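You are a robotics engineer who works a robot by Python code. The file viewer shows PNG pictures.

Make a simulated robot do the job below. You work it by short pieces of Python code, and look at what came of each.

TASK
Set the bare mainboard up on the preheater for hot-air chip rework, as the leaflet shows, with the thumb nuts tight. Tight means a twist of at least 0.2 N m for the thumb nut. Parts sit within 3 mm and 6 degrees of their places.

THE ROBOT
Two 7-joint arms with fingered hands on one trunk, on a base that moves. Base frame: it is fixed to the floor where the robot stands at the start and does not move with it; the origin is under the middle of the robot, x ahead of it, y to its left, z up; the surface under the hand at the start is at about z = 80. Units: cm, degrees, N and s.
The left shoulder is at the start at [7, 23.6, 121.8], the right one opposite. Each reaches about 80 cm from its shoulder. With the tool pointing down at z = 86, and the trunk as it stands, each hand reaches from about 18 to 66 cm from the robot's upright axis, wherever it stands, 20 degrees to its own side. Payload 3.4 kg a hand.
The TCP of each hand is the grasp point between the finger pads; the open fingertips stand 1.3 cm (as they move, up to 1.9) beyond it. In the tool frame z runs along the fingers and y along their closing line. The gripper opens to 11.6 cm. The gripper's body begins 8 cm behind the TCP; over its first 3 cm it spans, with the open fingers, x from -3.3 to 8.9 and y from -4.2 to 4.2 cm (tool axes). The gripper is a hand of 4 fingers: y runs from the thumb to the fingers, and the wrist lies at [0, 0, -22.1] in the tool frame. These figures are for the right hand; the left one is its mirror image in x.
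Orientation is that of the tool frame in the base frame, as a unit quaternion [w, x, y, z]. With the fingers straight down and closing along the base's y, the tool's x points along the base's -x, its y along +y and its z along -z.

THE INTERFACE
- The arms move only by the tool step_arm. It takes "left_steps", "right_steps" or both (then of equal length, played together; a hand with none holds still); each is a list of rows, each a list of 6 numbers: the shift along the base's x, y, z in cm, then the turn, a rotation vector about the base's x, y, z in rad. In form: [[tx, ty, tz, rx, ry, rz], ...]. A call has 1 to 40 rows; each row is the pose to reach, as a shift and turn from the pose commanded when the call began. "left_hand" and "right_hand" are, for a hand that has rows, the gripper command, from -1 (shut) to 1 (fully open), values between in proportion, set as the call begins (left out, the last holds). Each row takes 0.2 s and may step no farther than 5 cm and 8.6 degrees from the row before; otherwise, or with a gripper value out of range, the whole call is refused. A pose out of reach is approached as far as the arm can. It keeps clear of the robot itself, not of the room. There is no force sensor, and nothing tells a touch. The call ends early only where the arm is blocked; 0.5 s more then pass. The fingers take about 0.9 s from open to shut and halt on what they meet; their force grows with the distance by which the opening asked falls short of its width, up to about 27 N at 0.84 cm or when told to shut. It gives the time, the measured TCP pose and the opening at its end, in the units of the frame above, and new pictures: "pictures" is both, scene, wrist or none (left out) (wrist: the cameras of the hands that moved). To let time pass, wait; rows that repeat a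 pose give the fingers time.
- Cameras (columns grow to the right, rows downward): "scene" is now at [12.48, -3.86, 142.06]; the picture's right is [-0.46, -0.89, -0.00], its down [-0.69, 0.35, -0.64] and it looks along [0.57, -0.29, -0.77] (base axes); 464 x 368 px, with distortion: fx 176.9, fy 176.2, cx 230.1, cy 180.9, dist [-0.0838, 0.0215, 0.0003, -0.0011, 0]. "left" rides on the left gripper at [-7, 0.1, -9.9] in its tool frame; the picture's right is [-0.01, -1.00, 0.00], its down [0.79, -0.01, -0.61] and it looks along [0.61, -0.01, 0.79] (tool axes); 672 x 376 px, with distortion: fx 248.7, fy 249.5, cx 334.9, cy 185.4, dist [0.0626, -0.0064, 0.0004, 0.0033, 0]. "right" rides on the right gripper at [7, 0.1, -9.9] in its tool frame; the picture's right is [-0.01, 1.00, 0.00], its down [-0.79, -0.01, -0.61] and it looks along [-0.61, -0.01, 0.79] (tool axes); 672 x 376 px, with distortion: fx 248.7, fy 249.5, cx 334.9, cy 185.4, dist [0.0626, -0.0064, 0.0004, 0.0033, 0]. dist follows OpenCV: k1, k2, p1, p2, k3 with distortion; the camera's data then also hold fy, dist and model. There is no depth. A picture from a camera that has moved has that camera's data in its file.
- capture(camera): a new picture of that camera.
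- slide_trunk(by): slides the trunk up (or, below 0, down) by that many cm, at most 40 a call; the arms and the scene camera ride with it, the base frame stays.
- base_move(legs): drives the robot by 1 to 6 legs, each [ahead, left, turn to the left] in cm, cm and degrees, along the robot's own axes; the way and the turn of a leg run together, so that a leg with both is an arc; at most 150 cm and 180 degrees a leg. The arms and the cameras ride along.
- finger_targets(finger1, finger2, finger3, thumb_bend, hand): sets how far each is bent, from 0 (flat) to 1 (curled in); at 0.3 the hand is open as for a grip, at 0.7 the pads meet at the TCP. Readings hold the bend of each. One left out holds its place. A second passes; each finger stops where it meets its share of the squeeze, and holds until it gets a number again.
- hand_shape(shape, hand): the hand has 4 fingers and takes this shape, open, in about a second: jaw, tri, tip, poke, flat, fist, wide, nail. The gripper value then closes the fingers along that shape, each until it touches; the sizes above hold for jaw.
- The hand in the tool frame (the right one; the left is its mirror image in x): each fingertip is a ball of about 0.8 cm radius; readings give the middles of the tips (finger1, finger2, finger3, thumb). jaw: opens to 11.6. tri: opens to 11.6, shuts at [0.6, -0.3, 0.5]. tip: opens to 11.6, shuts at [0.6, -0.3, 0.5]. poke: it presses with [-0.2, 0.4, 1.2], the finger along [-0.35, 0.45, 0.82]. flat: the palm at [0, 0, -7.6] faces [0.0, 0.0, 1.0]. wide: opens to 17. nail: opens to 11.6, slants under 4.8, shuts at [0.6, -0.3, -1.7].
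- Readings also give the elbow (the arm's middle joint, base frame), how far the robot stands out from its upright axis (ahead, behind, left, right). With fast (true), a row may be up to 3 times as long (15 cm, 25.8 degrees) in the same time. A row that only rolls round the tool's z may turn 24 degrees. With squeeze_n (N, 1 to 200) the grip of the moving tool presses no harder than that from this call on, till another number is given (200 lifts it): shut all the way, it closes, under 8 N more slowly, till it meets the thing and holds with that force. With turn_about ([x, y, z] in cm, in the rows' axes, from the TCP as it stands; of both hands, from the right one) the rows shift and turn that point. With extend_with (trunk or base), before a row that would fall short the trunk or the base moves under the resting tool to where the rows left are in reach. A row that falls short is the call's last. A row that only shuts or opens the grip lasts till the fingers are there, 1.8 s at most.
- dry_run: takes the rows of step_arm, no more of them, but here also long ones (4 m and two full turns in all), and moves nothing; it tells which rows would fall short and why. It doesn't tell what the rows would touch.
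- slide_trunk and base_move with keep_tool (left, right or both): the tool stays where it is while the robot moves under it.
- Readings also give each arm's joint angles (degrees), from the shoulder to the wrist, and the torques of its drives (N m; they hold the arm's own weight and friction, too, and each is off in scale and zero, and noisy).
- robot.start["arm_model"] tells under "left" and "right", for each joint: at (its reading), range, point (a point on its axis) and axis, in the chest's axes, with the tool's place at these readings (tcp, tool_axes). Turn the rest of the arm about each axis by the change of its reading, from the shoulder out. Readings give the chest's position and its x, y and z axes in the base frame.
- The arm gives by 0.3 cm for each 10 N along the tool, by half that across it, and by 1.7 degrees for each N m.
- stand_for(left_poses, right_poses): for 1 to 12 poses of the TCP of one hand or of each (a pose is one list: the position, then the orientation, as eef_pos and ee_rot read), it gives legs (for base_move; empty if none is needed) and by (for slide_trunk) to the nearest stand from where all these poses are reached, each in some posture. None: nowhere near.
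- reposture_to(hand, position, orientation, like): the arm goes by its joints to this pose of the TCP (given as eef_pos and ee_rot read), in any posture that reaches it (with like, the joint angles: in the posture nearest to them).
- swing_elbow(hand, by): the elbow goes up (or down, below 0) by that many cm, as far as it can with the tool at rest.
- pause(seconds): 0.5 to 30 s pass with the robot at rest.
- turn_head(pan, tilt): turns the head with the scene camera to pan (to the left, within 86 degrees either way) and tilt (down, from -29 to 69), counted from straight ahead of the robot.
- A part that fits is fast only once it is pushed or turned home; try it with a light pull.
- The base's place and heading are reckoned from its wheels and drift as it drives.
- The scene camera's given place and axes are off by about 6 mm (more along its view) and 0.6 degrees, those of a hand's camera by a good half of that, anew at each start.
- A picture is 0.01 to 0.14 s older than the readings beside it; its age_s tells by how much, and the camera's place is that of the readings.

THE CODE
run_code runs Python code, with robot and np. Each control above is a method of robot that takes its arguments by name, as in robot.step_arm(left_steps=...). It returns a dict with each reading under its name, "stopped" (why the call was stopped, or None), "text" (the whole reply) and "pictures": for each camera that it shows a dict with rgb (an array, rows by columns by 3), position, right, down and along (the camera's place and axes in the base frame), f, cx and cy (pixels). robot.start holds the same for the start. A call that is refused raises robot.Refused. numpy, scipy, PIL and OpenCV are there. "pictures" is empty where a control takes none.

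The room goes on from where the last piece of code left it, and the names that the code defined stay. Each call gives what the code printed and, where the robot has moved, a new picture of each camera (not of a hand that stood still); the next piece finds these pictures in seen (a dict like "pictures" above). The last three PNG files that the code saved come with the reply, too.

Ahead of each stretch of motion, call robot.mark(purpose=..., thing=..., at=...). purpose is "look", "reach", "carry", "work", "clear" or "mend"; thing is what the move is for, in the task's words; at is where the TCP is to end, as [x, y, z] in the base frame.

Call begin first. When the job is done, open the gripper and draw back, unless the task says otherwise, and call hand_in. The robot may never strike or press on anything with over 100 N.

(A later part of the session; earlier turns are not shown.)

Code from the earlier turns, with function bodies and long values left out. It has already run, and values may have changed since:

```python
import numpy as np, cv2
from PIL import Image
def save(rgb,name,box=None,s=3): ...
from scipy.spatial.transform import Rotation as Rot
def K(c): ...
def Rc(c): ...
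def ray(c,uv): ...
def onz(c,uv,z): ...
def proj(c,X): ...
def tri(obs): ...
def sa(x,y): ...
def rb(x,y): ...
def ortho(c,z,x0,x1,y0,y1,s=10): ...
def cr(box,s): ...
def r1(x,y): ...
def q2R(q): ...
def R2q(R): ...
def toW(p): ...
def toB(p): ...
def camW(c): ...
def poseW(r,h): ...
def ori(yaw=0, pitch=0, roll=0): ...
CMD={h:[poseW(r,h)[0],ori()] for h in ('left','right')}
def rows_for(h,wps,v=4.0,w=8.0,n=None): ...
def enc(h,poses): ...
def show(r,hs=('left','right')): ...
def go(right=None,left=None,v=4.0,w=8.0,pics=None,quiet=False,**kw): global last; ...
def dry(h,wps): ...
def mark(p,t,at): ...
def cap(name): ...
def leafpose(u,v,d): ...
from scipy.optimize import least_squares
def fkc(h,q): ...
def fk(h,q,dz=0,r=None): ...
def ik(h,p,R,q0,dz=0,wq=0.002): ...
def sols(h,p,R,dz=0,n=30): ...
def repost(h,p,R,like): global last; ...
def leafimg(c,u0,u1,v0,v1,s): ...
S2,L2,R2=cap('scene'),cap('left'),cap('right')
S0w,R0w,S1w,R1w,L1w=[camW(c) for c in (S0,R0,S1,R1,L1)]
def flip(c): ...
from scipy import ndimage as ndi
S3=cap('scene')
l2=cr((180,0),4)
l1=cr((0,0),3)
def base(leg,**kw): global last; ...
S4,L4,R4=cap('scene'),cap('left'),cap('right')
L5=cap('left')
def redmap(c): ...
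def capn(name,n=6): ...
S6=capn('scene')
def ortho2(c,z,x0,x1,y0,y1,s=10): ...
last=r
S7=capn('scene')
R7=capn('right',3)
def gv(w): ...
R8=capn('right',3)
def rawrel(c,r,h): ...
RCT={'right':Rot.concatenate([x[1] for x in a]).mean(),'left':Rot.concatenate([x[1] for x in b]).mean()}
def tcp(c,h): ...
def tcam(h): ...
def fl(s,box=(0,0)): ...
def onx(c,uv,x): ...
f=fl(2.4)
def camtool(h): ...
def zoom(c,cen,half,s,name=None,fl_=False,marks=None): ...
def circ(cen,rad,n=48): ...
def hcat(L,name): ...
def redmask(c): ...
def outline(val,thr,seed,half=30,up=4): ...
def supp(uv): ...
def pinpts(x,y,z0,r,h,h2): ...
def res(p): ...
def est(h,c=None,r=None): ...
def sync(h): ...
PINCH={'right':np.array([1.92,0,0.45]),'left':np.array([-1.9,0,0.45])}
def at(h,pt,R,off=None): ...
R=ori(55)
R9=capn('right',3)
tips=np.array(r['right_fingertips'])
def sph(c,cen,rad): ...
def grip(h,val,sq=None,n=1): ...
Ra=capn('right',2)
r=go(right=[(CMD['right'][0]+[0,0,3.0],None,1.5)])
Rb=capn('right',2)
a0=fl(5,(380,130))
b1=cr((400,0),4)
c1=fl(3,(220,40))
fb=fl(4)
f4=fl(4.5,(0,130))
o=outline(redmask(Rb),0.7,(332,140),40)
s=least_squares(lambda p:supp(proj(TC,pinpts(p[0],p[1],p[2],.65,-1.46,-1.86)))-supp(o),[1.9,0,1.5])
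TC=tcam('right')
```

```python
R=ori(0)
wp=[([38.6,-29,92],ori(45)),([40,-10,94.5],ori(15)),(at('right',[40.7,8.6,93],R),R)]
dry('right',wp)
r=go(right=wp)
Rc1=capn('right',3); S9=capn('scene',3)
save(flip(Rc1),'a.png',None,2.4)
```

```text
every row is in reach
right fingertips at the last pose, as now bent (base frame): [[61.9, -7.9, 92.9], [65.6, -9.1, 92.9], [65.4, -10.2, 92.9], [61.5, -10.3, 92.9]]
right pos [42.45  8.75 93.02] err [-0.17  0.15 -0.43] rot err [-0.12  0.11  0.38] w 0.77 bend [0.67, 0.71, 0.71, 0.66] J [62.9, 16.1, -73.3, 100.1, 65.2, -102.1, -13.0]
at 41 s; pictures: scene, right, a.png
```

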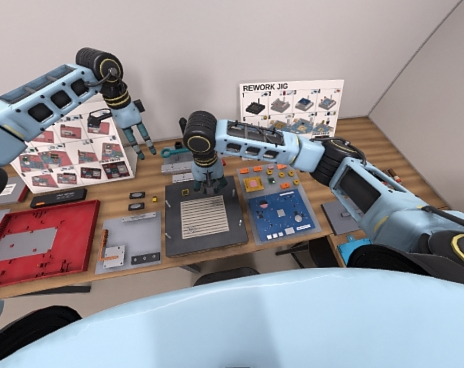

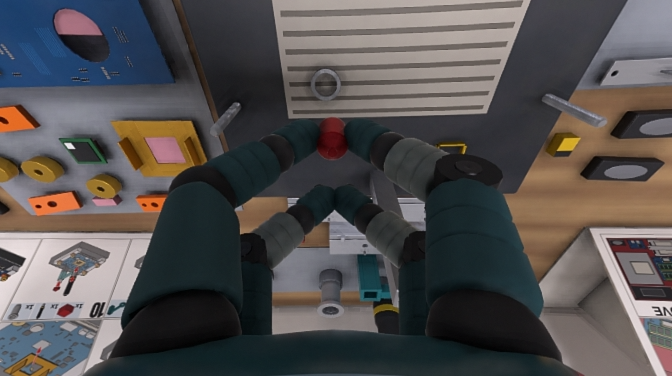

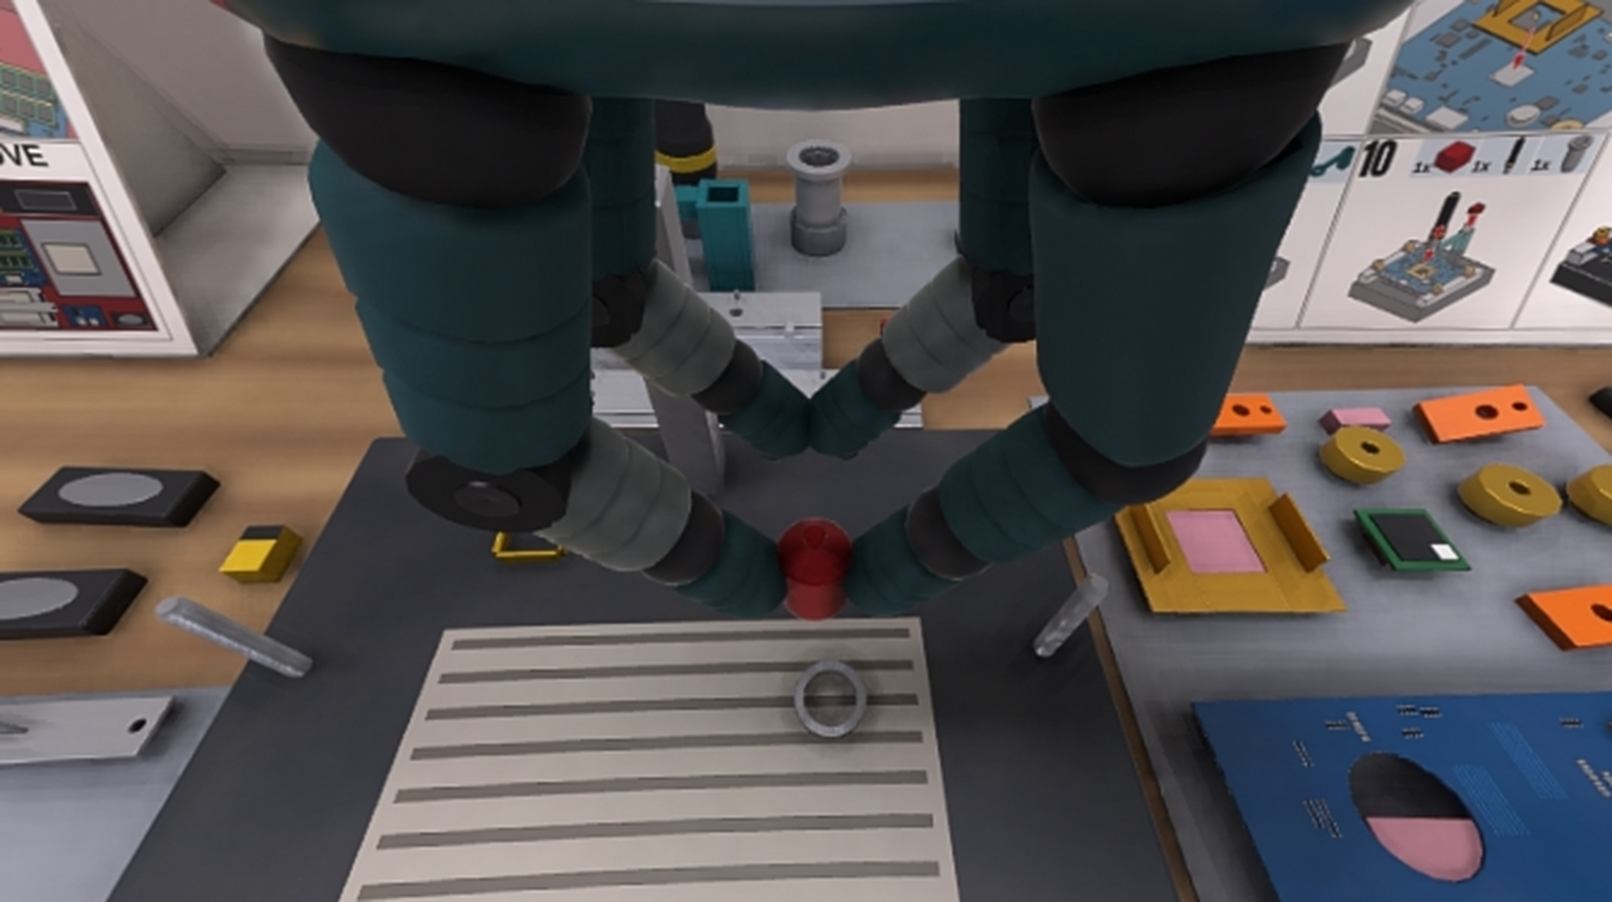

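```python
IM={}
def reg(name,c,h,ep,r=None):
    d=dict(c); d['h']=h; d['ep']=ep; d['g']=cv2.cvtColor(c['rgb'],cv2.COLOR_RGB2GRAY).astype(np.float32)
    d['raw']=(np.array(c['position']),Rot.from_matrix(Rc(c))); d['name']=name
    if r is not None: d['tcpr']=poseW(r,h)
    IM[name]=d; return d
for n,c,h,ep in [('R0',R0w,'right',0),('R1',R1w,'right',1),('L1',L1w,'left',1),('L2',L2,'left',1),('R4',R7,'right',2),('L4',L4,'left',2),('L5',L5,'left',2),('R8',R8,'right',2),('R9',R9,'right',2),('Rb',Rb,'right',2),('Rc1',Rc1,'right',2)]: reg(n,c,h,ep)
def patch(c,X,half,s=20):
    n=int(round(half*s)); g=np.arange(-n,n+1)/s
    A,B=np.meshgrid(-g,-g,indexing='ij'); Pp=np.c_[X[0]+A.ravel(),X[1]+B.ravel(),np.full(A.size,X[2])]
    q=(Pp-c['position'])@Rc(c)
    if q[:,2].min()<1 or (np.hypot(q[:,0],q[:,1])/q[:,2]).max()>1.7: return None
    uv=proj(c,Pp).reshape(*A.shape,2).astype(np.float32)
    cc=uv[n,n]
    if cc[0]<6 or cc[1]<6 or cc[0]>665 or cc[1]>369: return None
    return cv2.remap(c['g'],uv[...,0],uv[...,1],cv2.INTER_CUBIC,borderMode=cv2.BORDER_REPLICATE)
def ppcm(c,X):
    u=proj(c,[X,X+[.1,0,0],X+[0,.1,0]]); return np.linalg.svd((u[1:]-u[0])*10)[1]
def match(ca,cb,X,half=0.9,srch=0.8,s=20):
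    A=patch(ca,X,half+0.4,s); B=patch(cb,X,half+srch+0.4,s)
    if A is None or B is None: return None
    ra,rb_=ppcm(ca,X)[1],ppcm(cb,X)[1]; sa_,sb=0.65*s/ra,0.65*s/rb_
    if sa_<sb: A=cv2.GaussianBlur(A,(0,0),np.sqrt(sb**2-sa_**2)+1e-3)
    else: B=cv2.GaussianBlur(B,(0,0),np.sqrt(sa_**2-sb**2)+1e-3)
    k=int(.4*s); A=A[k:-k,k:-k]; B=B[k:-k,k:-k]
    m=cv2.matchTemplate(B,A,cv2.TM_CCOEFF_NORMED); i,j=np.unravel_index(m.argmax(),m.shape)
    if not(0<i<m.shape[0]-1 and 0<j<m.shape[1]-1): return None
    di=(m[i-1,j]-m[i+1,j])/(2*(m[i-1,j]-2*m[i,j]+m[i+1,j])); dj=(m[i,j-1]-m[i,j+1])/(2*(m[i,j-1]-2*m[i,j]+m[i,j+1]))
    c0=(m.shape[0]-1)/2
    return proj(cb,X+[-(i+di-c0)/s,-(j+dj-c0)/s,0])[0],m[i,j]
LM={}
def addlm(name,ref,uv,z,half=0.9,plane=None):
    LM[name]=dict(ref=ref,uv=np.array(uv,float),X=onz(IM[ref],uv,z)[0],half=half,plane=plane,obs={},act=True)
l5=cr((150,0),4); fR0=rb
addlm('gBL','Rc1',f(444,631),84.8,plane='grid'); addlm('gBR','Rc1',f(919,618),84.8,plane='grid')
addlm('gFL','L1',l1(618,390),84.8,plane='grid'); addlm('gFR','L1',l1(891,391),84.8,plane='grid')
addlm('ringB','Rc1',f(830,699),85,1.2); addlm('ringF','L5',(32,77.5),85,1.2)
for n,uv in (('nL',(515,547)),('nR',(437,798)),('fL',(746,488)),('fR',(629,759))): addlm('rail'+n,'L5',l5(*uv),82.4,0.55,plane='rail')
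for n,uv in (('n1',(1129,547)),('n2',(1141,387)),('n3',(977,389))): addlm(n,'R4',f4(*uv),81.5,0.7,plane='nut')
addlm('n4','Rc1',f(1369,447),81.5,.7,plane='nut'); addlm('c4','R4',f4(944,583),80.6,.7); addlm('c3','R4',f4(1077,261),81,.7)
addlm('fan','R4',f4(1440,288),80.8,1.3); addlm('chipmark','Rc1',f(1444,551),81.3,.6)
for i,uv in enumerate([(1052,686),(650,772),(915,747),(682,873),(812,840),(215,1092)]): addlm('b%d'%i,'R4',f4(*uv),82,.8,plane='board' if i in (0,5) else None)
addlm('bBL','Rc1',f(1196,704),82,.8,plane='board'); addlm('bFR','Rb',fb(232,876),82,.8,plane='board')
addlm('pad','R0',rb(581,753),82,1.7,plane='board'); addlm('label','Rb',fb(295,670),82,1.6,plane='board'); addlm('coin','Rb',fb(498,548),82.4,1.2)
addlm('bc1','R0',rb(410,698),82.1,.9); addlm('bc2','R0',rb(414,730),82.1,.9); addlm('bc3','R0',rb(718,738),82.1,.8)
addlm('matBR','R4',f4(1287,215),80.1,1,plane='mat'); addlm('matFR','R9',f(0,0),80.1); del LM['matFR']
addlm('matFR','R8',f(373,543),80.1,1,plane='mat'); addlm('bmFL','L5',l5(897,362),80.1,1,plane='mat'); addlm('bmFR','L5',l5(591,1003),80.1,1,plane='mat'); addlm('bmBL','L5',l5(1212,491),80.1,1,plane='mat'); addlm('matBL','L5',l5(440,941),80.1,.9,plane='mat')
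addlm('lmBR','L2',l2(490,438),80.1,.9,plane='mat')
addlm('brk','L2',l2(441,393),81.5,.6); addlm('spk1','L2',l2(565,156),80.7,1.6); addlm('spk2','L2',l2(720,156),80.7,1.6)
addlm('sock','L2',l2(583,730),85.1,1.4); addlm('shield','Rc1',f(1216,541),81.3,1.6); addlm('noz','L5',l5(829,970),85.3,1.2); addlm('sleeve','L5',l5(787,849),85.5,.9)
def matchall(ims=None,thr=0.88,srch=0.8):
    for n,l in LM.items():
        if not l['act']: continue
        ca=IM[l['ref']]; X=onz(ca,l['uv'],l['X'][2])[0]; l['obs'][l['ref']]=l['uv']
        for k in (ims or IM):
            if k==l['ref']: continue
            m=match(ca,IM[k],X,l['half'],srch)
            if m and m[1]>thr: l['obs'][k]=m[0]
            else: l['obs'].pop(k,None)
matchall()
for n,l in LM.items():
    print(n,list(l['obs']),tri([(IM[k],uv) for k,uv in l['obs'].items()]) if len(l['obs'])>1 else '')
```

```text
gBL ['Rc1', 'L1', 'L2', 'L4', 'L5'] (array([42.86, 20.48, 84.75]), [0.34, 0.55, 0.13, 0.15, 0.3])
gBR ['Rc1', 'R0', 'L1', 'L2', 'L4'] (array([43.04,  5.31, 84.56]), [0.04, 0.35, 0.54, 0.17, 0.32])
gFL ['L1', 'L2', 'L4'] (array([30.08, 20.54, 84.98]), [0.34, 0.18, 0.2])
gFR ['L1', 'L2', 'L4'] (array([30.25,  5.6 , 84.95]), [0.35, 0.18, 0.22])
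ringB ['Rc1'] 
ringF ['L5'] 
railnL ['L5', 'R1', 'L2', 'L4'] (array([54.71, 19.  , 82.38]), [0.18, 0.1, 0.14, 0.22])
railnR ['L5', 'R0', 'R1', 'L2', 'L4'] (array([54.57,  7.93, 82.42]), [0.17, 0.09, 0.03, 0.16, 0.22])
railfL ['L5', 'R1', 'L2', 'L4'] (array([60.65, 23.53, 82.38]), [0.13, 0.17, 0.13, 0.24])
railfR ['L5', 'R0', 'R1', 'L2', 'L4', 'Rc1'] (array([60.61, 12.48, 82.44]), [0.12, 0.14, 0.14, 0.14, 0.28, 0.15])
n1 ['R4', 'R0', 'R1', 'L1', 'L2', 'R9', 'Rb'] (array([ 45.32, -25.06,  81.62]), [0.07, 0.04, 0.1, 0.42, 0.25, 0.09, 0.06])
n2 ['R4', 'R0', 'R1', 'L2', 'R9', 'Rb'] (array([ 49.59, -24.54,  81.75]), [0.02, 0.06, 0.05, 0.02, 0.05, 0.07])
n3 ['R4', 'R0', 'R1', 'L2', 'R8', 'Rb', 'Rc1'] (array([ 49.73, -20.33,  81.71]), [0.12, 0.13, 0.1, 0.13, 0.13, 0.03, 0.28])
n4 ['Rc1', 'R0', 'R1', 'L2'] (array([ 51.95, -15.78,  81.69]), [0.27, 0.08, 0.08, 0.15])
c4 ['R4', 'R0', 'R1', 'L1', 'R8', 'R9', 'Rb'] (array([ 45.01, -20.52,  80.63]), [0.12, 0.11, 0.12, 0.31, 0.13, 0.15, 0.1])
c3 ['R4', 'R0', 'R1'] (array([ 53.92, -21.91,  81.56]), [0.05, 0.03, 0.06])
fan ['R4', 'R0', 'R1'] (array([ 53.2 , -32.18,  81.05]), [0.06, 0.01, 0.07])
chipmark ['Rc1', 'R0', 'R1', 'L2', 'R8', 'Rb'] (array([ 47.08, -15.94,  81.41]), [0.22, 0.09, 0.11, 0.14, 0.12, 0.05])
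b0 ['R4', 'R8'] (array([ 42.11, -24.16,  81.77]), [0.05, 0.05])
b1 ['R4', 'R0', 'R1', 'L1', 'L2', 'L4', 'R8'] (array([ 40.62, -16.63,  81.99]), [0.11, 0.11, 0.08, 0.5, 0.17, 0.35, 0.13])
b2 ['R4', 'R0', 'R1', 'L1', 'L2', 'R8', 'R9'] (array([ 40.93, -21.72,  81.89]), [0.06, 0.07, 0.09, 0.37, 0.26, 0.14, 0.09])
b3 ['R4', 'R0', 'R1', 'L2', 'L4'] (array([ 38.6 , -18.08,  81.96]), [0.16, 0.13, 0.1, 0.12, 0.22])
b4 ['R4', 'R1', 'L1', 'L2'] (array([ 39.3, -20.2,  81.7]), [0.05, 0.07, 0.38, 0.3])
b5 ['R4'] 
bBL ['Rc1', 'L1', 'Rb'] (array([41.63, -3.87, 81.96]), [0.37, 0.37, 0.11])
bFR ['Rb', 'L4'] (array([ 25.93, -24.74,  81.77]), [0.25, 0.25])
pad ['R0', 'R1', 'L1', 'L2', 'L4'] (array([ 33.62, -14.44,  81.77]), [0.06, 0.14, 0.49, 0.18, 0.34])
label ['Rb', 'L1', 'L2', 'L4', 'R9'] (array([ 27.15, -21.03,  81.81]), [0.1, 0.38, 0.19, 0.4, 0.11])
coin ['Rb', 'R0', 'R1', 'R9'] (array([ 30.3 , -19.69,  81.95]), [0.03, 0.03, 0.04, 0.03])
bc1 ['R0', 'R1', 'L4'] (array([35.28, -6.49, 81.98]), [0.1, 0.08, 0.05])
bc2 ['R0', 'R1'] (array([33.75, -6.97, 81.65]), [0.01, 0.01])
bc3 ['R0', 'R1', 'L4'] (array([ 35.11, -20.41,  82.11]), [0.15, 0.13, 0.07])
matBR ['R4', 'R0', 'R1', 'L2', 'Rc1'] (array([ 56.83, -27.29,  80.23]), [0.16, 0.11, 0.09, 0.11, 0.31])
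matFR ['R8'] 
bmFL ['L5'] 
bmFR ['L5', 'L4'] (array([63.18, -0.8 , 82.81]), [0.04, 0.04])
bmBL ['L5', 'L2'] (array([74.8 , 28.24, 80.38]), [0.08, 0.08])
matBL ['L5', 'L2', 'L4'] (array([56.16, -0.49, 81.79]), [0.05, 0.09, 0.05])
lmBR ['L2', 'L4'] (array([43.03, 29.76, 82.53]), [0.03, 0.03])
brk ['L2', 'L1', 'L4', 'Rc1'] (array([41.36, 30.88, 81.34]), [0.17, 0.54, 0.21, 0.35])
spk1 ['L2', 'L4'] (array([45.95, 38.28, 81.75]), [0.03, 0.03])
spk2 ['L2', 'L4'] (array([50.78, 38.29, 81.74]), [0.04, 0.04])
sock ['L2', 'L4'] (array([46.31, 19.34, 86.11]), [0.03, 0.03])
shield ['Rc1'] 
noz ['L5', 'R0', 'R4', 'L4', 'Rc1'] (array([70.32,  8.17, 85.61]), [0.09, 0.17, 0.29, 0.37, 0.22])
sleeve ['L5', 'R1', 'L4', 'Rc1'] (array([66.3 , 13.33, 85.72]), [0.02, 0.2, 0.28, 0.17])
at 41 s; pictures: none, as the robot has not moved
```

```python
from scipy.sparse import lil_matrix
MOUNT={'right':np.zeros(6),'left':np.zeros(6)}; EP={}; REFEP=2; DP={}
def corrected(raw,h,ep,dp=np.zeros(6),mount=None,e=None):
    p,R=raw; m=MOUNT[h] if mount is None else mount
    p=p+R.apply(m[:3]); R=R*Rot.from_rotvec(np.radians(m[3:]))
    e=EP.get(ep,np.zeros(6)) if e is None else e
    E=Rot.from_rotvec(np.radians(e[3:])); o=np.array([40,0,85.]); p=E.apply(p-o)+o+e[:3]; R=E*R
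    return p+dp[:3],Rot.from_rotvec(np.radians(dp[3:]))*R
def setpose(c,p,R):
    M=R.as_matrix(); c.update(position=p,right=M[:,0],down=M[:,1],along=M[:,2])
def fproj(p,M,X,c):
    q=(X-p)@M; x=q[:,0]/q[:,2]; y=q[:,1]/q[:,2]; k1,k2,p1,p2,_=c['dist']; r2=x*x+y*y; g=1+k1*r2+k2*r2*r2
    return np.c_[c['f']*(x*g+2*p1*x*y+p2*(r2+2*x*x))+c['cx'],c['fy']*(y*g+p1*(r2+2*y*y)+2*p2*x*y)+c['cy']]
def BA(sp=0.06,sr=0.1,verbose=True):
    ls=[n for n,l in LM.items() if len(l['obs'])>1]; ims=[k for k in IM if any(k in LM[n]['obs'] for n in ls)]
    eps=sorted({IM[k]['ep'] for k in ims}-{REFEP}); pls=sorted({LM[n]['plane'] for n in ls if LM[n]['plane']})
    x0=np.r_[MOUNT['right'],MOUNT['left'],np.ravel([EP.get(e,np.zeros(6)) for e in eps]),np.ravel([DP.get(k,np.zeros(6)) for k in ims]),np.ravel([LM[n]['X'] for n in ls]),[np.mean([LM[n]['X'][2] for n in ls if LM[n]['plane']==p]) for p in pls]]
    oe=12; oi=oe+6*len(eps); ol=oi+6*len(ims); op=ol+3*len(ls)
    ob={k:([i for i,n in enumerate(ls) if k in LM[n]['obs']],np.array([LM[n]['obs'][k] for n in ls if k in LM[n]['obs']])) for k in ims}
    pli=[(i,pls.index(LM[n]['plane'])) for i,n in enumerate(ls) if LM[n]['plane']]
    def cam(x,j):
        c=IM[ims[j]]; e=x[oe+6*eps.index(c['ep']):][:6] if c['ep'] in eps else np.zeros(6)
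        return corrected(c['raw'],c['h'],c['ep'],x[oi+6*j:oi+6*j+6],x[:6] if c['h']=='right' else x[6:12],e)
    def fun(x):
        X=x[ol:op].reshape(-1,3); out=[]
        for j,k in enumerate(ims):
            p,R=cam(x,j); d=(fproj(p,R.as_matrix(),X[ob[k][0]],IM[k])-ob[k][1])/0.3
            n=np.linalg.norm(d,axis=1)[:,None]+1e-9; out.append((d*np.sqrt(4*np.log1p(n*n/4))/n).ravel())
        out.append(x[:12]/np.tile([.25]*3+[.3]*3,2)); out.append(x[oe:oi]/np.tile([.4,.4,.03,.04,.04,.4],len(eps))); out.append(x[oi:ol]/np.tile([sp]*3+[sr]*3,len(ims)))
        out.append(np.array([(X[i,2]-x[op+p])/0.02 for i,p in pli]))
        return np.concatenate(out)
    m=len(fun(x0)); S=lil_matrix((m,len(x0))); row=0
    for j,k in enumerate(ims):
        c=IM[k]
        for i in ob[k][0]:
            o=0 if c['h']=='right' else 6; S[row:row+2,o:o+6]=1; S[row:row+2,oi+6*j:oi+6*j+6]=1; S[row:row+2,ol+3*i:ol+3*i+3]=1
            if c['ep'] in eps: q=oe+6*eps.index(c['ep']); S[row:row+2,q:q+6]=1
            row+=2
    for i in range(ol): S[row,i]=1; row+=1
    for i,p in pli: S[row,ol+3*i+2]=1; S[row,op+p]=1; row+=1
    from scipy.optimize._numdiff import approx_derivative,group_columns
    S=S.tocsr(); gr=group_columns(S); x=x0; lam=1e-3; F=fun(x)
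    for it in range(40):
        J=approx_derivative(fun,x,method='2-point',abs_step=1e-5,sparsity=(S,gr),f0=F); H=(J.T@J).toarray(); g=J.T@F
        while True:
            dx=-np.linalg.solve(H+lam*np.diag(np.diag(H))*1e-3+1e-6*np.eye(len(x)),g); F2=fun(x+dx)
            if F2@F2<=F@F or lam>1e7: break
            lam*=10
        done=F@F-F2@F2<0.02; x=x+dx; F=F2; lam=max(lam/10,1e-4)
        if done: break
    sd=np.sqrt(np.diag(np.linalg.inv(H+1e-6*np.eye(len(x)))))
    MOUNT['right'],MOUNT['left']=x[:6].copy(),x[6:12].copy()
    for i,e in enumerate(eps): EP[e]=x[oe+6*i:oe+6*i+6].copy()
    for j,k in enumerate(ims): DP[k]=x[oi+6*j:oi+6*j+6].copy(); setpose(IM[k],*cam(x,j))
    for i,n in enumerate(ls): LM[n]['X']=x[ol+3*i:ol+3*i+3].copy(); LM[n]['sd']=sd[ol+3*i:ol+3*i+3]
    er=np.concatenate([np.linalg.norm(proj(IM[k],[LM[ls[i]]['X'] for i in ob[k][0]])-ob[k][1],axis=1) for k in ims])
    print('it',it,'cost',round(F@F),'n',m,'med px',np.median(er).round(2),'>1.5px',(er>1.5).sum(),'of',len(er))
    if verbose:
        print('mount',x[:12],'\n   sd',sd[:12]); print(EP); print(dict(zip(pls,x[op:].round(2))),sd[op:])
        for k in ims: print(k,len(ob[k][0]),DP[k])
BA(verbose=False); matchall(); BA()
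for n,l in LM.items(): print(n,l['X'],len(l['obs']),end='; ')
```

```text
it 15 cost 115 n 438 med px 0.1 >1.5px 4 of 163
it 5 cost 129 n 484 med px 0.1 >1.5px 5 of 186
mount [-0.03  0.23 -0.1   0.03  0.03  0.4   0.23  0.12  0.37 -0.    0.07 -0.02] 
   sd [0.06 0.13 0.15 0.11 0.08 0.08 0.09 0.13 0.15 0.09 0.09 0.09]
{0: array([ 0.01,  0.09,  0.01, -0.01,  0.  ,  0.15]), 1: array([ 0.02,  0.05, -0.  , -0.  , -0.  ,  0.  ])}
{'board': np.float64(81.83), 'grid': np.float64(84.67), 'mat': np.float64(80.4), 'nut': np.float64(81.86), 'rail': np.float64(82.64)} [0.18 0.18 0.19 0.19 0.19]
R0 22 [ 0.    0.    0.04  0.01 -0.05  0.01]
R1 22 [ 0.03  0.05 -0.04 -0.05  0.01  0.06]
L1 18 [-0.01 -0.02  0.   -0.06  0.02 -0.04]
L2 31 [-0.01 -0.03  0.02 -0.04 -0.   -0.04]
R4 14 [-0.04 -0.02  0.07  0.04 -0.03  0.  ]
L4 33 [-0.03  0.05 -0.04  0.11  0.05  0.02]
L5 14 [ 0.04 -0.02  0.   -0.05 -0.01  0.06]
R8 6 [-0.03 -0.01 -0.04 -0.07  0.04  0.05]
R9 6 [ 0.03 -0.02  0.02  0.01 -0.03 -0.05]
Rb 8 [ 0.02  0.03 -0.05 -0.04  0.03 -0.04]
Rc1 12 [-0.01 -0.03  0.02  0.04 -0.02 -0.08]
gBL [43.06 20.32 84.67] 5; gBR [43.19  5.31 84.67] 5; gFL [30.1  20.17 84.67] 3; gFR [30.3   5.26 84.68] 4; ringB [40.48  8.29 85.  ] 1; ringF [32.01 17.44 85.  ] 1; railnL [55.01 19.09 82.64] 4; railnR [54.89  8.1  82.64] 5; railfL [60.88 23.55 82.65] 4; railfR [60.88 12.54 82.65] 6; n1 [ 45.43 -25.01  81.86] 8; n2 [ 49.85 -24.44  81.86] 7; n3 [ 49.9  -20.26  81.86] 8; n4 [ 52.12 -15.71  81.86] 6; c4 [ 45.05 -20.53  80.95] 7; c3 [ 54.11 -21.85  81.8 ] 5; fan [ 53.34 -32.13  81.26] 5; chipmark [ 47.23 -15.88  81.58] 7; b0 [ 42.25 -24.01  81.83] 2; b1 [ 40.81 -16.51  82.12] 7; b2 [ 41.05 -21.64  82.13] 8; b3 [ 38.96 -17.87  81.96] 6; b4 [ 39.43 -20.11  81.97] 4; b5 [ 35.79 -12.12  82.  ] 1; bBL [41.39 -4.11 81.83] 2; bFR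 [ 26.25 -24.47  81.81] 6; pad [ 33.86 -14.33  81.84] 5; label [ 27.29 -20.47  81.84] 5; coin [ 30.48 -19.53  82.2 ] 4; bc1 [35.66 -6.18 81.98] 4; bc2 [33.99 -6.84 81.97] 3; bc3 [ 35.48 -20.21  81.97] 4; matBR [ 56.94 -27.25  80.4 ] 7; matFR [ 25.   -27.51  80.1 ] 1; bmFL [63.61 28.04 80.1 ] 1; bmFR [64.24 -3.91 80.4 ] 2; bmBL [75.01 28.05 80.4 ] 2; matBL [56.67 -2.22 80.4 ] 3; lmBR [43.01 28.68 80.4 ] 2; brk [41.5  30.72 81.42] 4; spk1 [46.16 37.89 80.96] 2; spk2 [51.05 37.91 81.02] 2; sock [46.52 18.36 85.02] 2; shield [47.8  -7.81 81.29] 2; noz [70.62  8.19 85.79] 5; sleeve [66.59 13.35 85.84] 4;
at 41 s; pictures: none, as the robot has not moved
```

```python
zt=np.array([0,-0.607,0.795]); 
for h in MOUNT: MOUNT[h][:3]+=0.25*zt
for l in LM.values(): l['X']=l['X']-[0,0,.25]
for k,c in IM.items(): setpose(c,*corrected(c['raw'],c['h'],c['ep'],DP[k]))
def tcam(h):
    d=dict(R8); setpose(d,*corrected((camtool(h),RCT[h]),h,None)); return d
TCS={h:tcam(h) for h in MOUNT}; TC=TCS['right']; print(TC['position'],TCS['left']['position'])
def toolpose(c):
    h=c['h']; R=Rot.from_matrix(Rc(c)@Rc(TCS[h]).T); return c['position']-R.apply(TCS[h]['position']),R
CUREP=2; NI=[0]
def refine(c,thr=0.9,srch=0.5):
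    ob=[]
    for n,l in LM.items():
        if not l['act'] or len(l['obs'])<2: continue
        m=match(IM[l['ref']],c,onz(IM[l['ref']],l['uv'],l['X'][2])[0],l['half'],srch)
        if m and m[1]>thr: ob.append((n,m[0]))
    if not ob: return 0
    X=np.array([LM[n]['X'] for n,_ in ob]); U=np.array([u for _,u in ob])
    def fun(d):
        p,R=corrected(c['raw'],c['h'],c['ep'],d); e=(fproj(p,R.as_matrix(),X,c)-U)/0.45; n=np.linalg.norm(e,axis=1)[:,None]+1e-9
        return np.r_[(e*np.sqrt(4*np.log1p(n*n/4))/n).ravel(),d/([.05]*3+[.08]*3)]
    s=least_squares(fun,np.zeros(6)); DP[c['name']]=s.x; setpose(c,*corrected(c['raw'],c['h'],c['ep'],s.x))
    er=np.linalg.norm(proj(c,X)-U,axis=1)
    for (n,u),e in zip(ob,er):
        if e<2.5: LM[n]['obs'][c['name']]=u
    c['fit']=(len(ob),round(float(np.median(er)),2),s.x)
    return len(ob)
def look(h,n=3,ref=True):
    NI[0]+=1; c=reg(h[0].upper()+'_%d'%NI[0],capn(h,n),h,CUREP); setpose(c,*corrected(c['raw'],h,CUREP)); c['fit']=None
    if ref: refine(c)
    p,R=toolpose(c); c['cmd']=list(CMD[h])
    print(c['name'],'tcp',p,'-cmd',p-CMD[h][0],np.degrees((R*CMD[h][1].inv()).as_rotvec()),'fit',c['fit']); return c
def samp(img,uv): return ndi.map_coordinates(img,[uv[:,1],uv[:,0]],order=1,mode='nearest')
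def edgefit(model,p0,cams,prior=None,rng_=(4,2.5,1.5),chan=None):
    # model(p)-> list of 3D polylines; pulls them onto the strongest colour edge nearby
    p=np.array(p0,float)
    for R_ in rng_:
        T=[]
        for c in cams:
            img=cv2.GaussianBlur(np.sqrt(c['rgb'].astype(np.float32)+8),(0,0),0.6); tt=[]
            for L in model(p,c):
                uv=proj(c,L); t=np.gradient(uv,axis=0); t/=np.linalg.norm(t,axis=1)[:,None]+1e-9; n=np.c_[-t[:,1],t[:,0]]
                s=np.arange(-R_-.5,R_+.51,.25); Q=(uv[:,None]+s[None,:,None]*n[:,None]).reshape(-1,2)
                V=np.stack([samp(img[...,k],Q) for k in range(3)],-1).reshape(len(uv),len(s),3)
                G=np.linalg.norm(V[:,4:]-V[:,:-4],axis=-1); ss=s[2:-2]; j=(G*np.exp(-(ss/R_)**2/2)).argmax(1); g=G[np.arange(len(j)),j]
                W_=np.clip(G-0.7*g[:,None],0,None)*(np.abs(ss[None]-ss[j][:,None])<=1); o=(W_*ss).sum(1)/(W_.sum(1)+1e-9)
                ins=(uv[:,0]>2)&(uv[:,0]<669)&(uv[:,1]>2)&(uv[:,1]<373)
                tt.append((uv+o[:,None]*n,n,np.clip(g/0.8,0,1)*ins))
            T.append(tt)
        def fun(q):
            e=np.concatenate([((proj(c,L)-u)*n).sum(1)*w for c,tt in zip(cams,T) for L,(u,n,w) in zip(model(q,c),tt)])
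            e=np.sign(e)*np.sqrt(0.5*np.log1p(e*e/0.5))
            return e if prior is None else np.r_[e,(q-np.array(p0))/np.array(prior)]
        s=least_squares(fun,p,x_scale=1.0,diff_step=None); p=s.x
    print('edgefit',p,'rms',np.sqrt(np.mean(s.fun**2)).round(2)); return p
def over(model,p,cams,name='a.png',pad=14,W=1500,extra=None):
    out=[]
    for c in cams:
        Ls=[proj(c,L) for L in model(p,c)]; A=np.concatenate(Ls); lo,hi=A.min(0),A.max(0); half=((hi-lo)/2+pad).astype(int)
        s=int(max(1,min(W/len(cams)/(2*half[0]),900/(2*half[1]),14)))
        out.append(zoom(c,(lo+hi)/2,half,s,marks=[(L,(0,255,0),'l') for L in Ls]+(extra(c) if extra else [])))
    hcat(out,name)
ringm=lambda p,c:[circ(p[:3],p[3]),circ(p[:3],p[4])]
c=IM['Rc1']; X=onz(c,f(830,699),84.75)[0]
pr=edgefit(ringm,[*X,.78,1.0],[c],prior=[1,1,.01,.2,.2]); over(ringm,pr,[c,IM['L1']])
print(toolpose(c)[0]-CMD['right'][0])
zoom(IM['R9'],(335,160),(90,70),6,'b.png',marks=[(sph(TC,t,0.8),(255,255,0),'l') for t in [[1.9,2.15,.48],[1.9,-2.15,.48],[-1.9,2.15,.48],[-1.9,-2.15,.48]]]);
```

```text
[ 6.88  0.04 -9.79] [-6.68 -0.16 -9.35]
edgefit [40.69  8.27 84.75  0.78  1.03] rms 0.2
[-0.12  0.31 -0.21]
b.png origin 245 90 scale 6
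at 41 s; pictures: a.png, b.png
```

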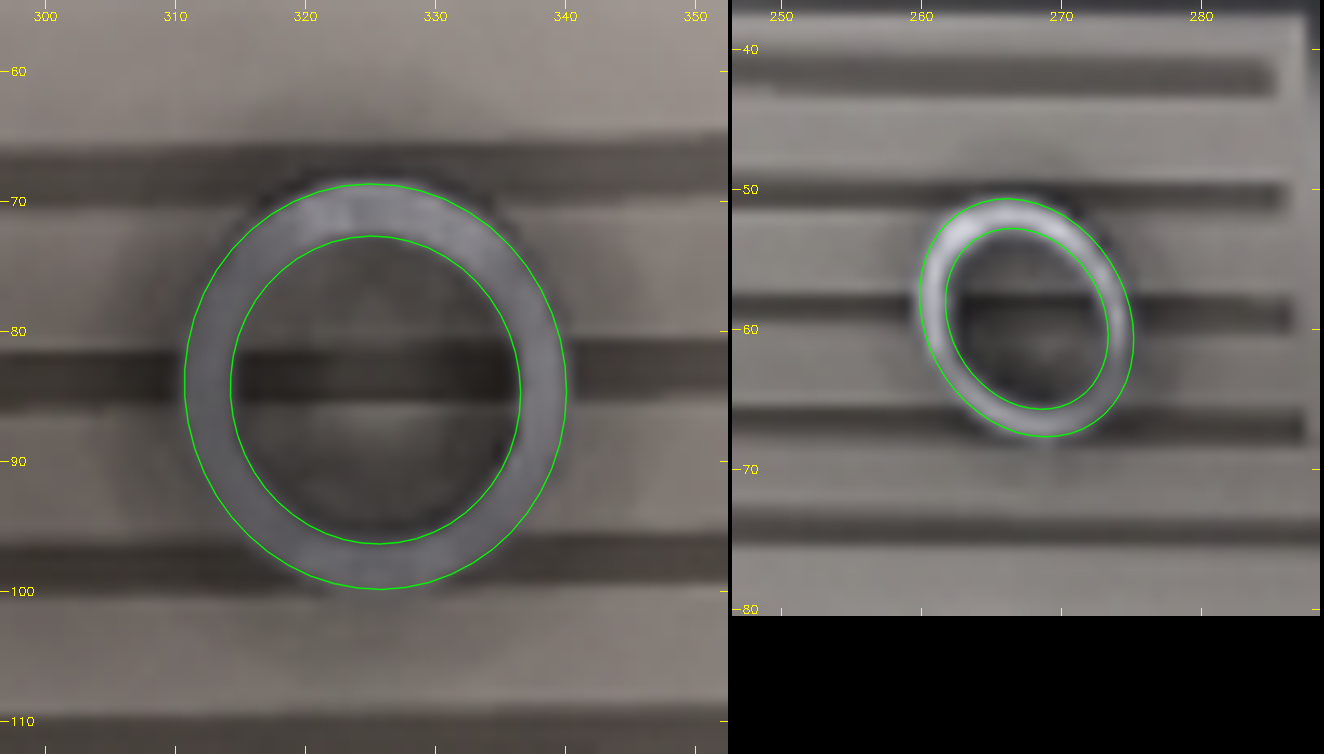

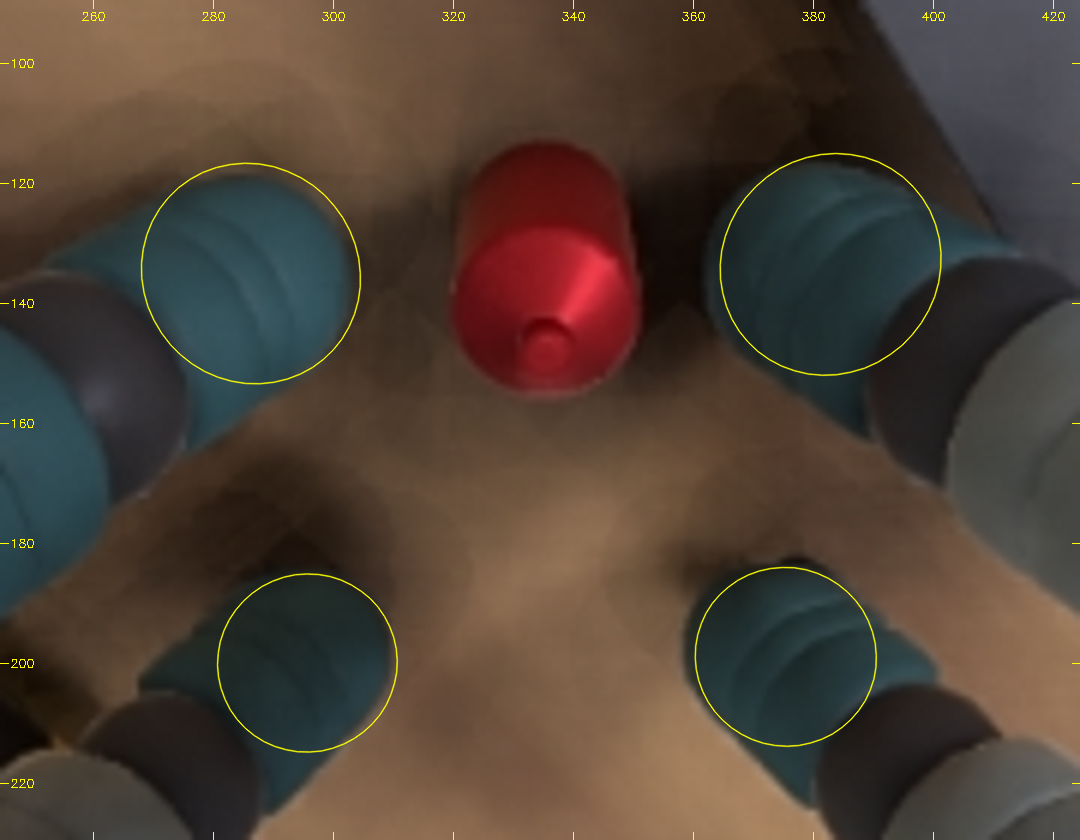

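```python
c=reg('Ra',Ra,'right',2); setpose(c,*corrected(c['raw'],'right',2)); refine(c); pt,Rt=toolpose(c); print(pt)
o=outline(redmask(Rb),0.7,(332,140),40)
s=least_squares(lambda p:supp(proj(c,pinpts(p[0],p[1],80.0,p[2],p[3],p[3]+.4)))-supp(o),[37.4,-35.9,.65,1.5]); print(s.x,np.abs(s.fun).max())
PINR,PINH=s.x[2:]
pin_t=Rt.inv().apply(np.r_[s.x[:2],80.0]-pt); print('pin base in tool',pin_t)
def moveto(h,cur,ptool,target,R=None,**kw):
    # cur: latest picture of that hand; puts the tool point ptool at target, correcting the arm's measured offset
    p,Rm=toolpose(cur); p0,R0_=cur['cmd']; R=R if R is not None else Rm
    return [np.array(target)-R.apply(ptool)-(p-p0),R*Rm.inv()*R0_]
IM['Rc1']['cmd']=list(CMD['right'])
RB=np.array([40.69,8.27,84.42])
r=go(right=[moveto('right',IM['Rc1'],pin_t,RB+[0,0,0.9],ori(0))+[2.5]])
c=look('right'); p,R=toolpose(c); print('pin base',p+R.apply(pin_t))
hcat([zoom(c,(333,130),(40,40),10,marks=[(proj(c,circ(RB+[0,0,.33],k)),(0,255,0),'l') for k in (.78,1.03)]+[(proj(c,circ(p+R.apply(pin_t),PINR)),(0,255,255),'l'),(o,(255,255,0),'l')])],'a.png')
```

```text
[ 38.51 -34.35  81.57]
[ 37.66 -35.78   0.67   1.58] 0.9165024025530784
pin base in tool [ 1.65 -0.12  1.57]
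right pos [42.49  8.3  86.96] err [ 0.02  0.22 -0.14] rot err [0.02 0.19 0.49] w 0.77 bend [0.67, 0.71, 0.71, 0.66] J [57.7, 17.3, -77.5, 96.8, 59.5, -94.8, -15.8]
R_1 tcp [42.5   8.43 86.97] -cmd [ 0.03  0.34 -0.13] [0.14 0.16 0.51] fit (6, 0.18, array([ 0.04,  0.04, -0.04, -0.  , -0.02, -0.  ]))
pin base [40.85  8.3  85.4 ]
at 42 s; pictures: scene, right, a.png
```

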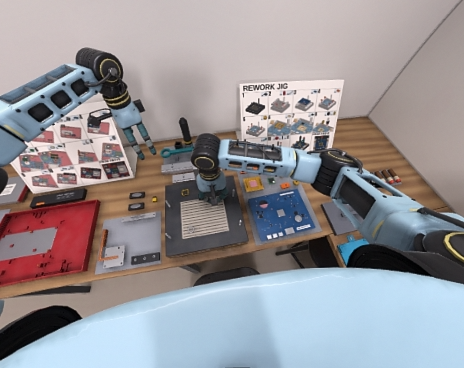

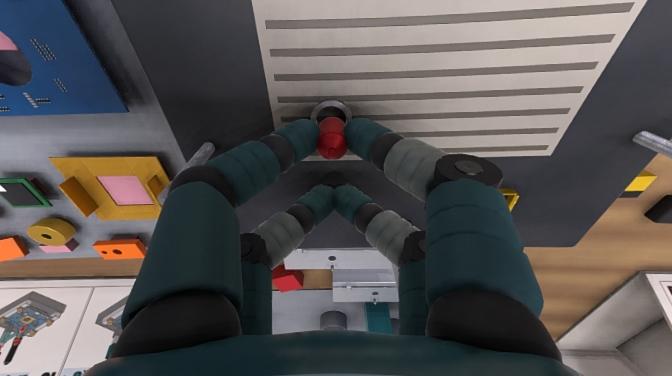

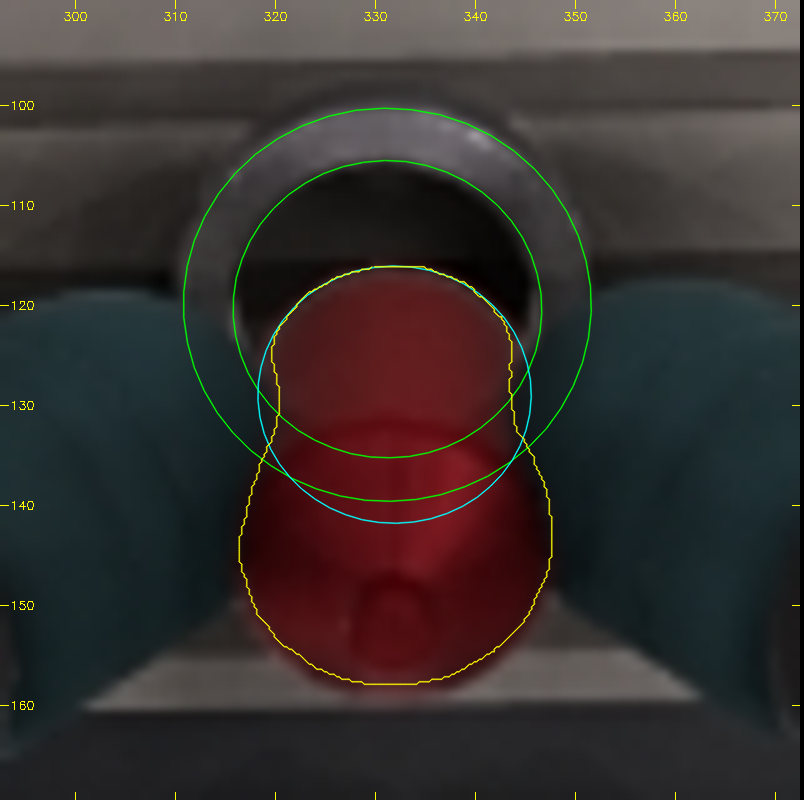

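```python
pin_t=pin_t+[-0.05,0,0]
w=moveto('right',c,pin_t,RB+[0,0,0.02])
r=go(right=[(w[0]+[0,0,0.55],w[1]),(w[0],w[1],0.3)])
c=look('right'); p,R=toolpose(c); print('pin base',p+R.apply(pin_t))
hcat([zoom(c,(333,130),(40,40),10,marks=[(proj(c,circ(RB+[0,0,.33],k)),(0,255,0),'l') for k in (.78,1.03)]+[(proj(c,circ(p+R.apply(pin_t),PINR)),(0,255,255),'l')])],'a.png')
```

```text
right pos [42.22  8.22 85.97] err [-0.04  0.17 -0.17] rot err [0.01 0.3  0.03] w 0.77 bend [0.67, 0.71, 0.71, 0.66] J [56.7, 17.6, -78.1, 96.8, 58.7, -93.9, -15.3]
R_2 tcp [42.19  8.33 86.03] -cmd [-0.08  0.28 -0.11] [0.15 0.27 0.06] fit (6, 0.2, array([-0.04,  0.06, -0.02,  0.05,  0.02, -0.05]))
pin base [40.58  8.22 84.47]
at 44 s; pictures: scene, right, a.png
```

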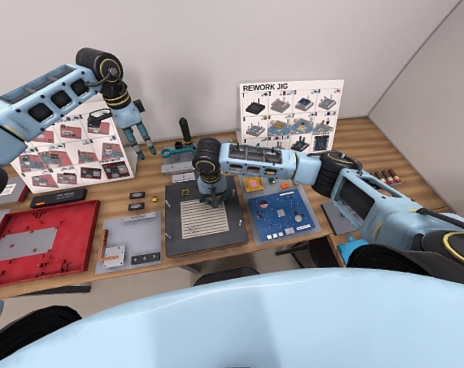

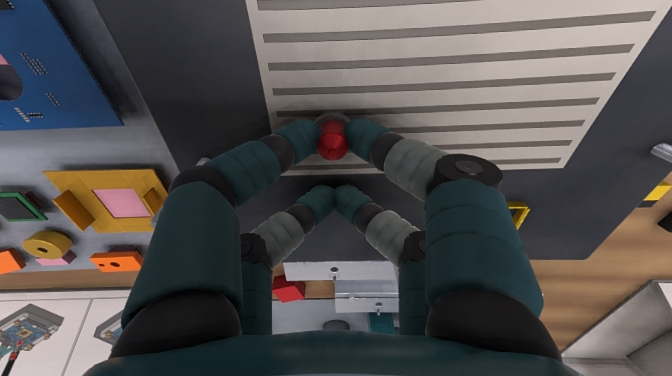

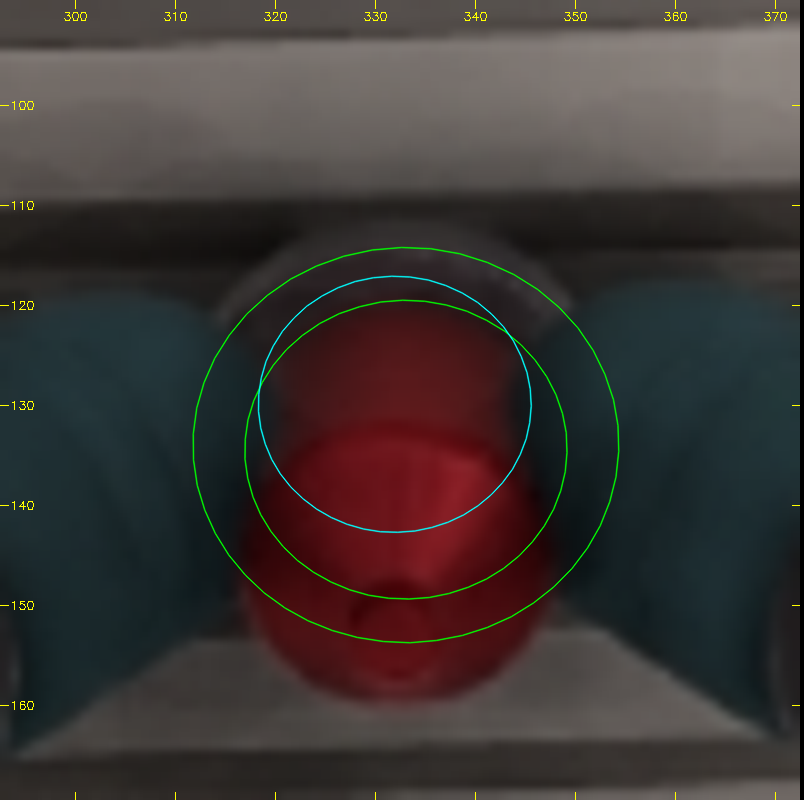

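```python
mark('clear','red support pin',CMD['right'][0]+[-8,0,9])
grip('right',gv(3.2))
p0=CMD['right'][0].copy()
r=go(right=[(p0+[0,0,3],None,2),(p0+[-9,-2,9],None,3.5)])
c=look('right'); Rpre=c
save(flip(c),'a.png',None,2.4)
zoom(c,proj(c,RB+[0,0,.8])[0],(30,30),12,'b.png',marks=[(proj(c,circ(RB+[0,0,z],PINR)),(0,255,255),'l') for z in (PINH,)]);
```

```text
right pos [42.1   8.17 85.88] err [-0.16  0.12 -0.26] rot err [0.02 0.19 0.14] w 3.21 bend [0.58, 0.59, 0.6, 0.59] J [56.6, 17.6, -78.2, 96.8, 58.6, -93.9, -15.3]
[[1.97, 2.57, 0.41], [-1.87, 2.37, 0.46], [-1.91, -2.34, 0.49], [1.87, -2.51, 0.44]]
right pos [33.11  6.29 94.74] err [-0.15  0.23 -0.4 ] rot err [ 0.27 -0.02  0.14] w 3.21 bend [0.59, 0.59, 0.59, 0.59] J [65.4, 25.0, -79.2, 123.8, 70.9, -101.7, 4.7]
R_3 tcp [33.12  6.3  94.75] -cmd [-0.14  0.25 -0.39] [ 0.24 -0.12  0.01] fit (16, 0.17, array([ 0.09,  0.07,  0.03,  0.09, -0.07,  0.04]))
b.png origin 326 152 scale 12
at 47 s; pictures: scene, right, a.png, b.png
```

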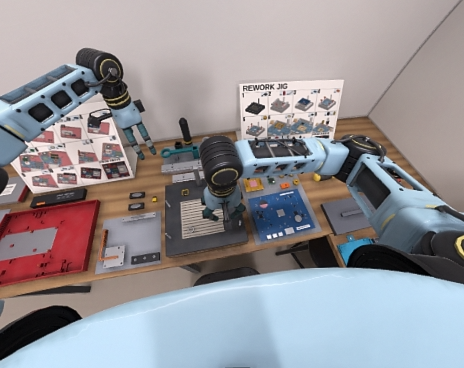

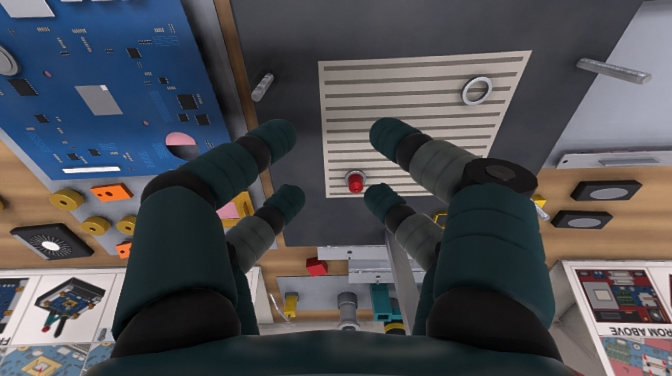

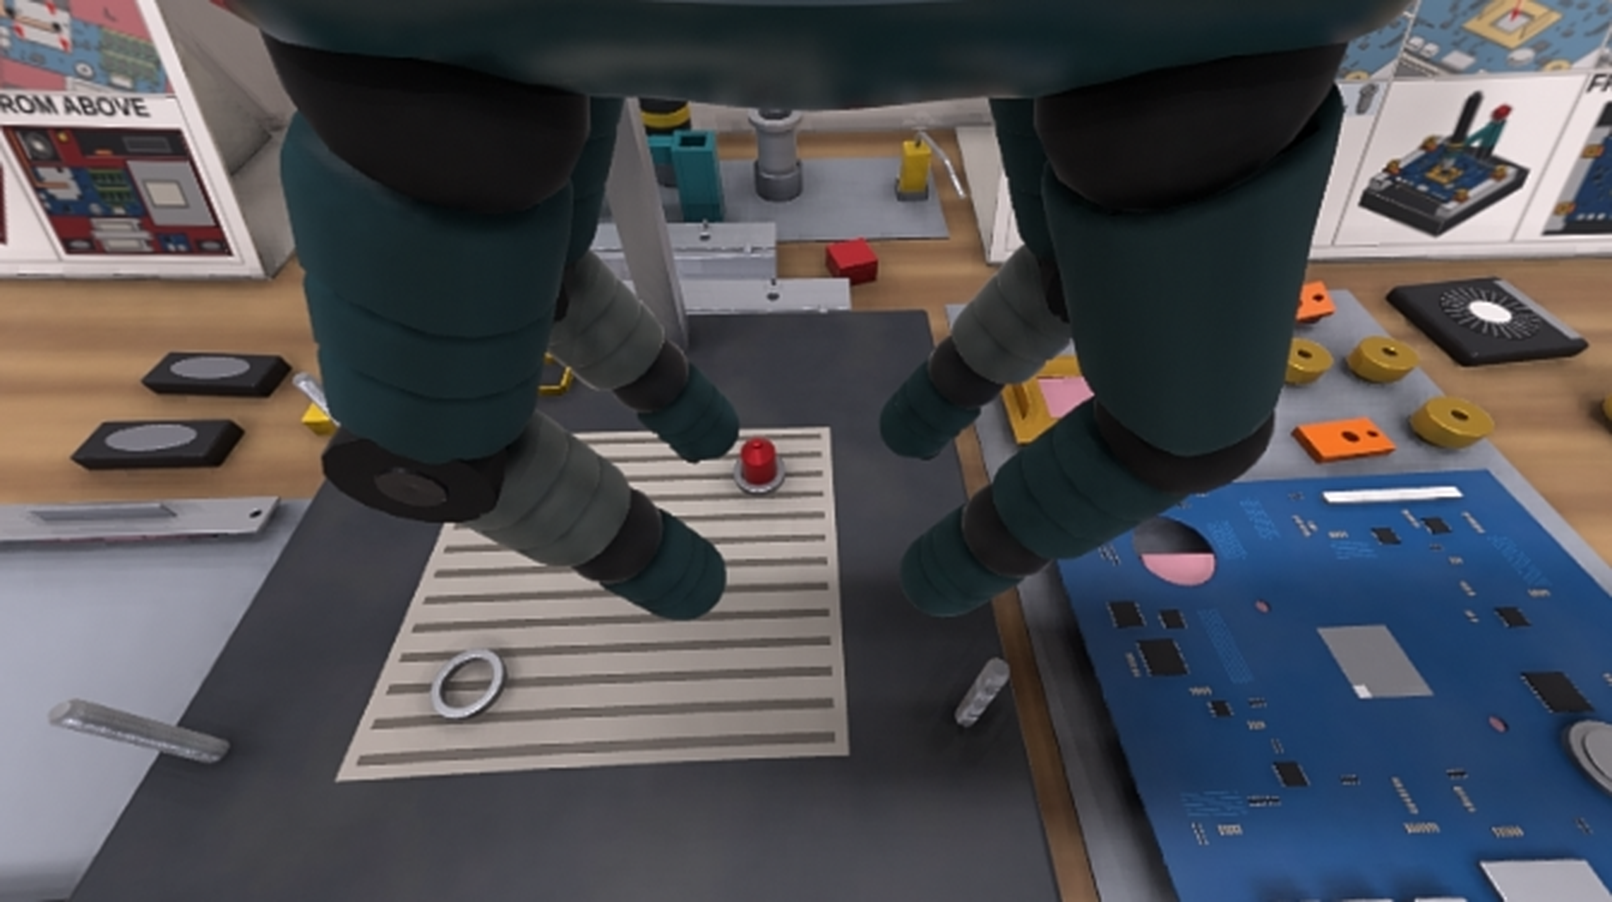

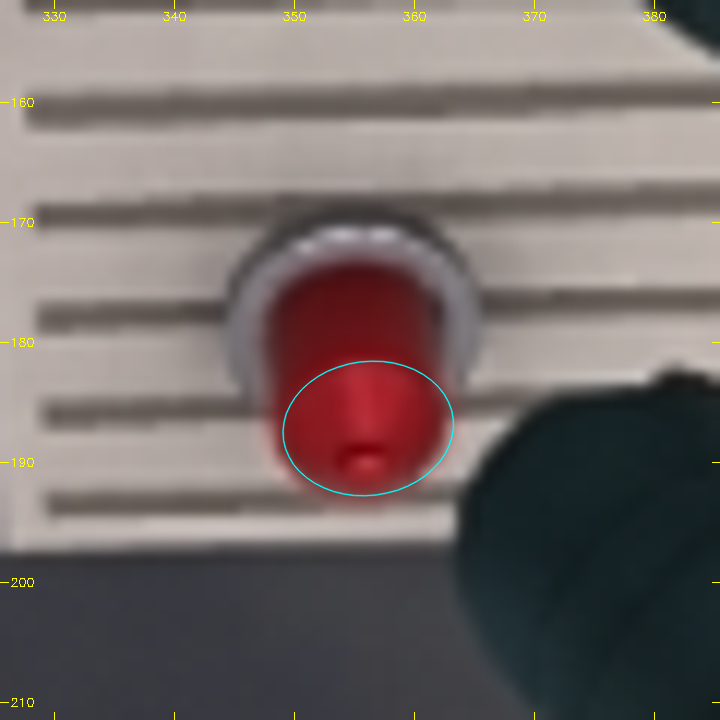

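```python
save(S6['rgb'],'a.png',(70,80,210,160),11)
save(S3['rgb'],'b.png',(0,70,135,150),11)
A=[ortho2(c,81,15,90,25,125,8) for c in (S0w,S3,S4,S7)]
Image.fromarray(np.concatenate([np.concatenate(A[:2],1),np.concatenate(A[2:],1)],0)).save('c.png')
```

```text
at 47 s; pictures: a.png, b.png, c.png
```

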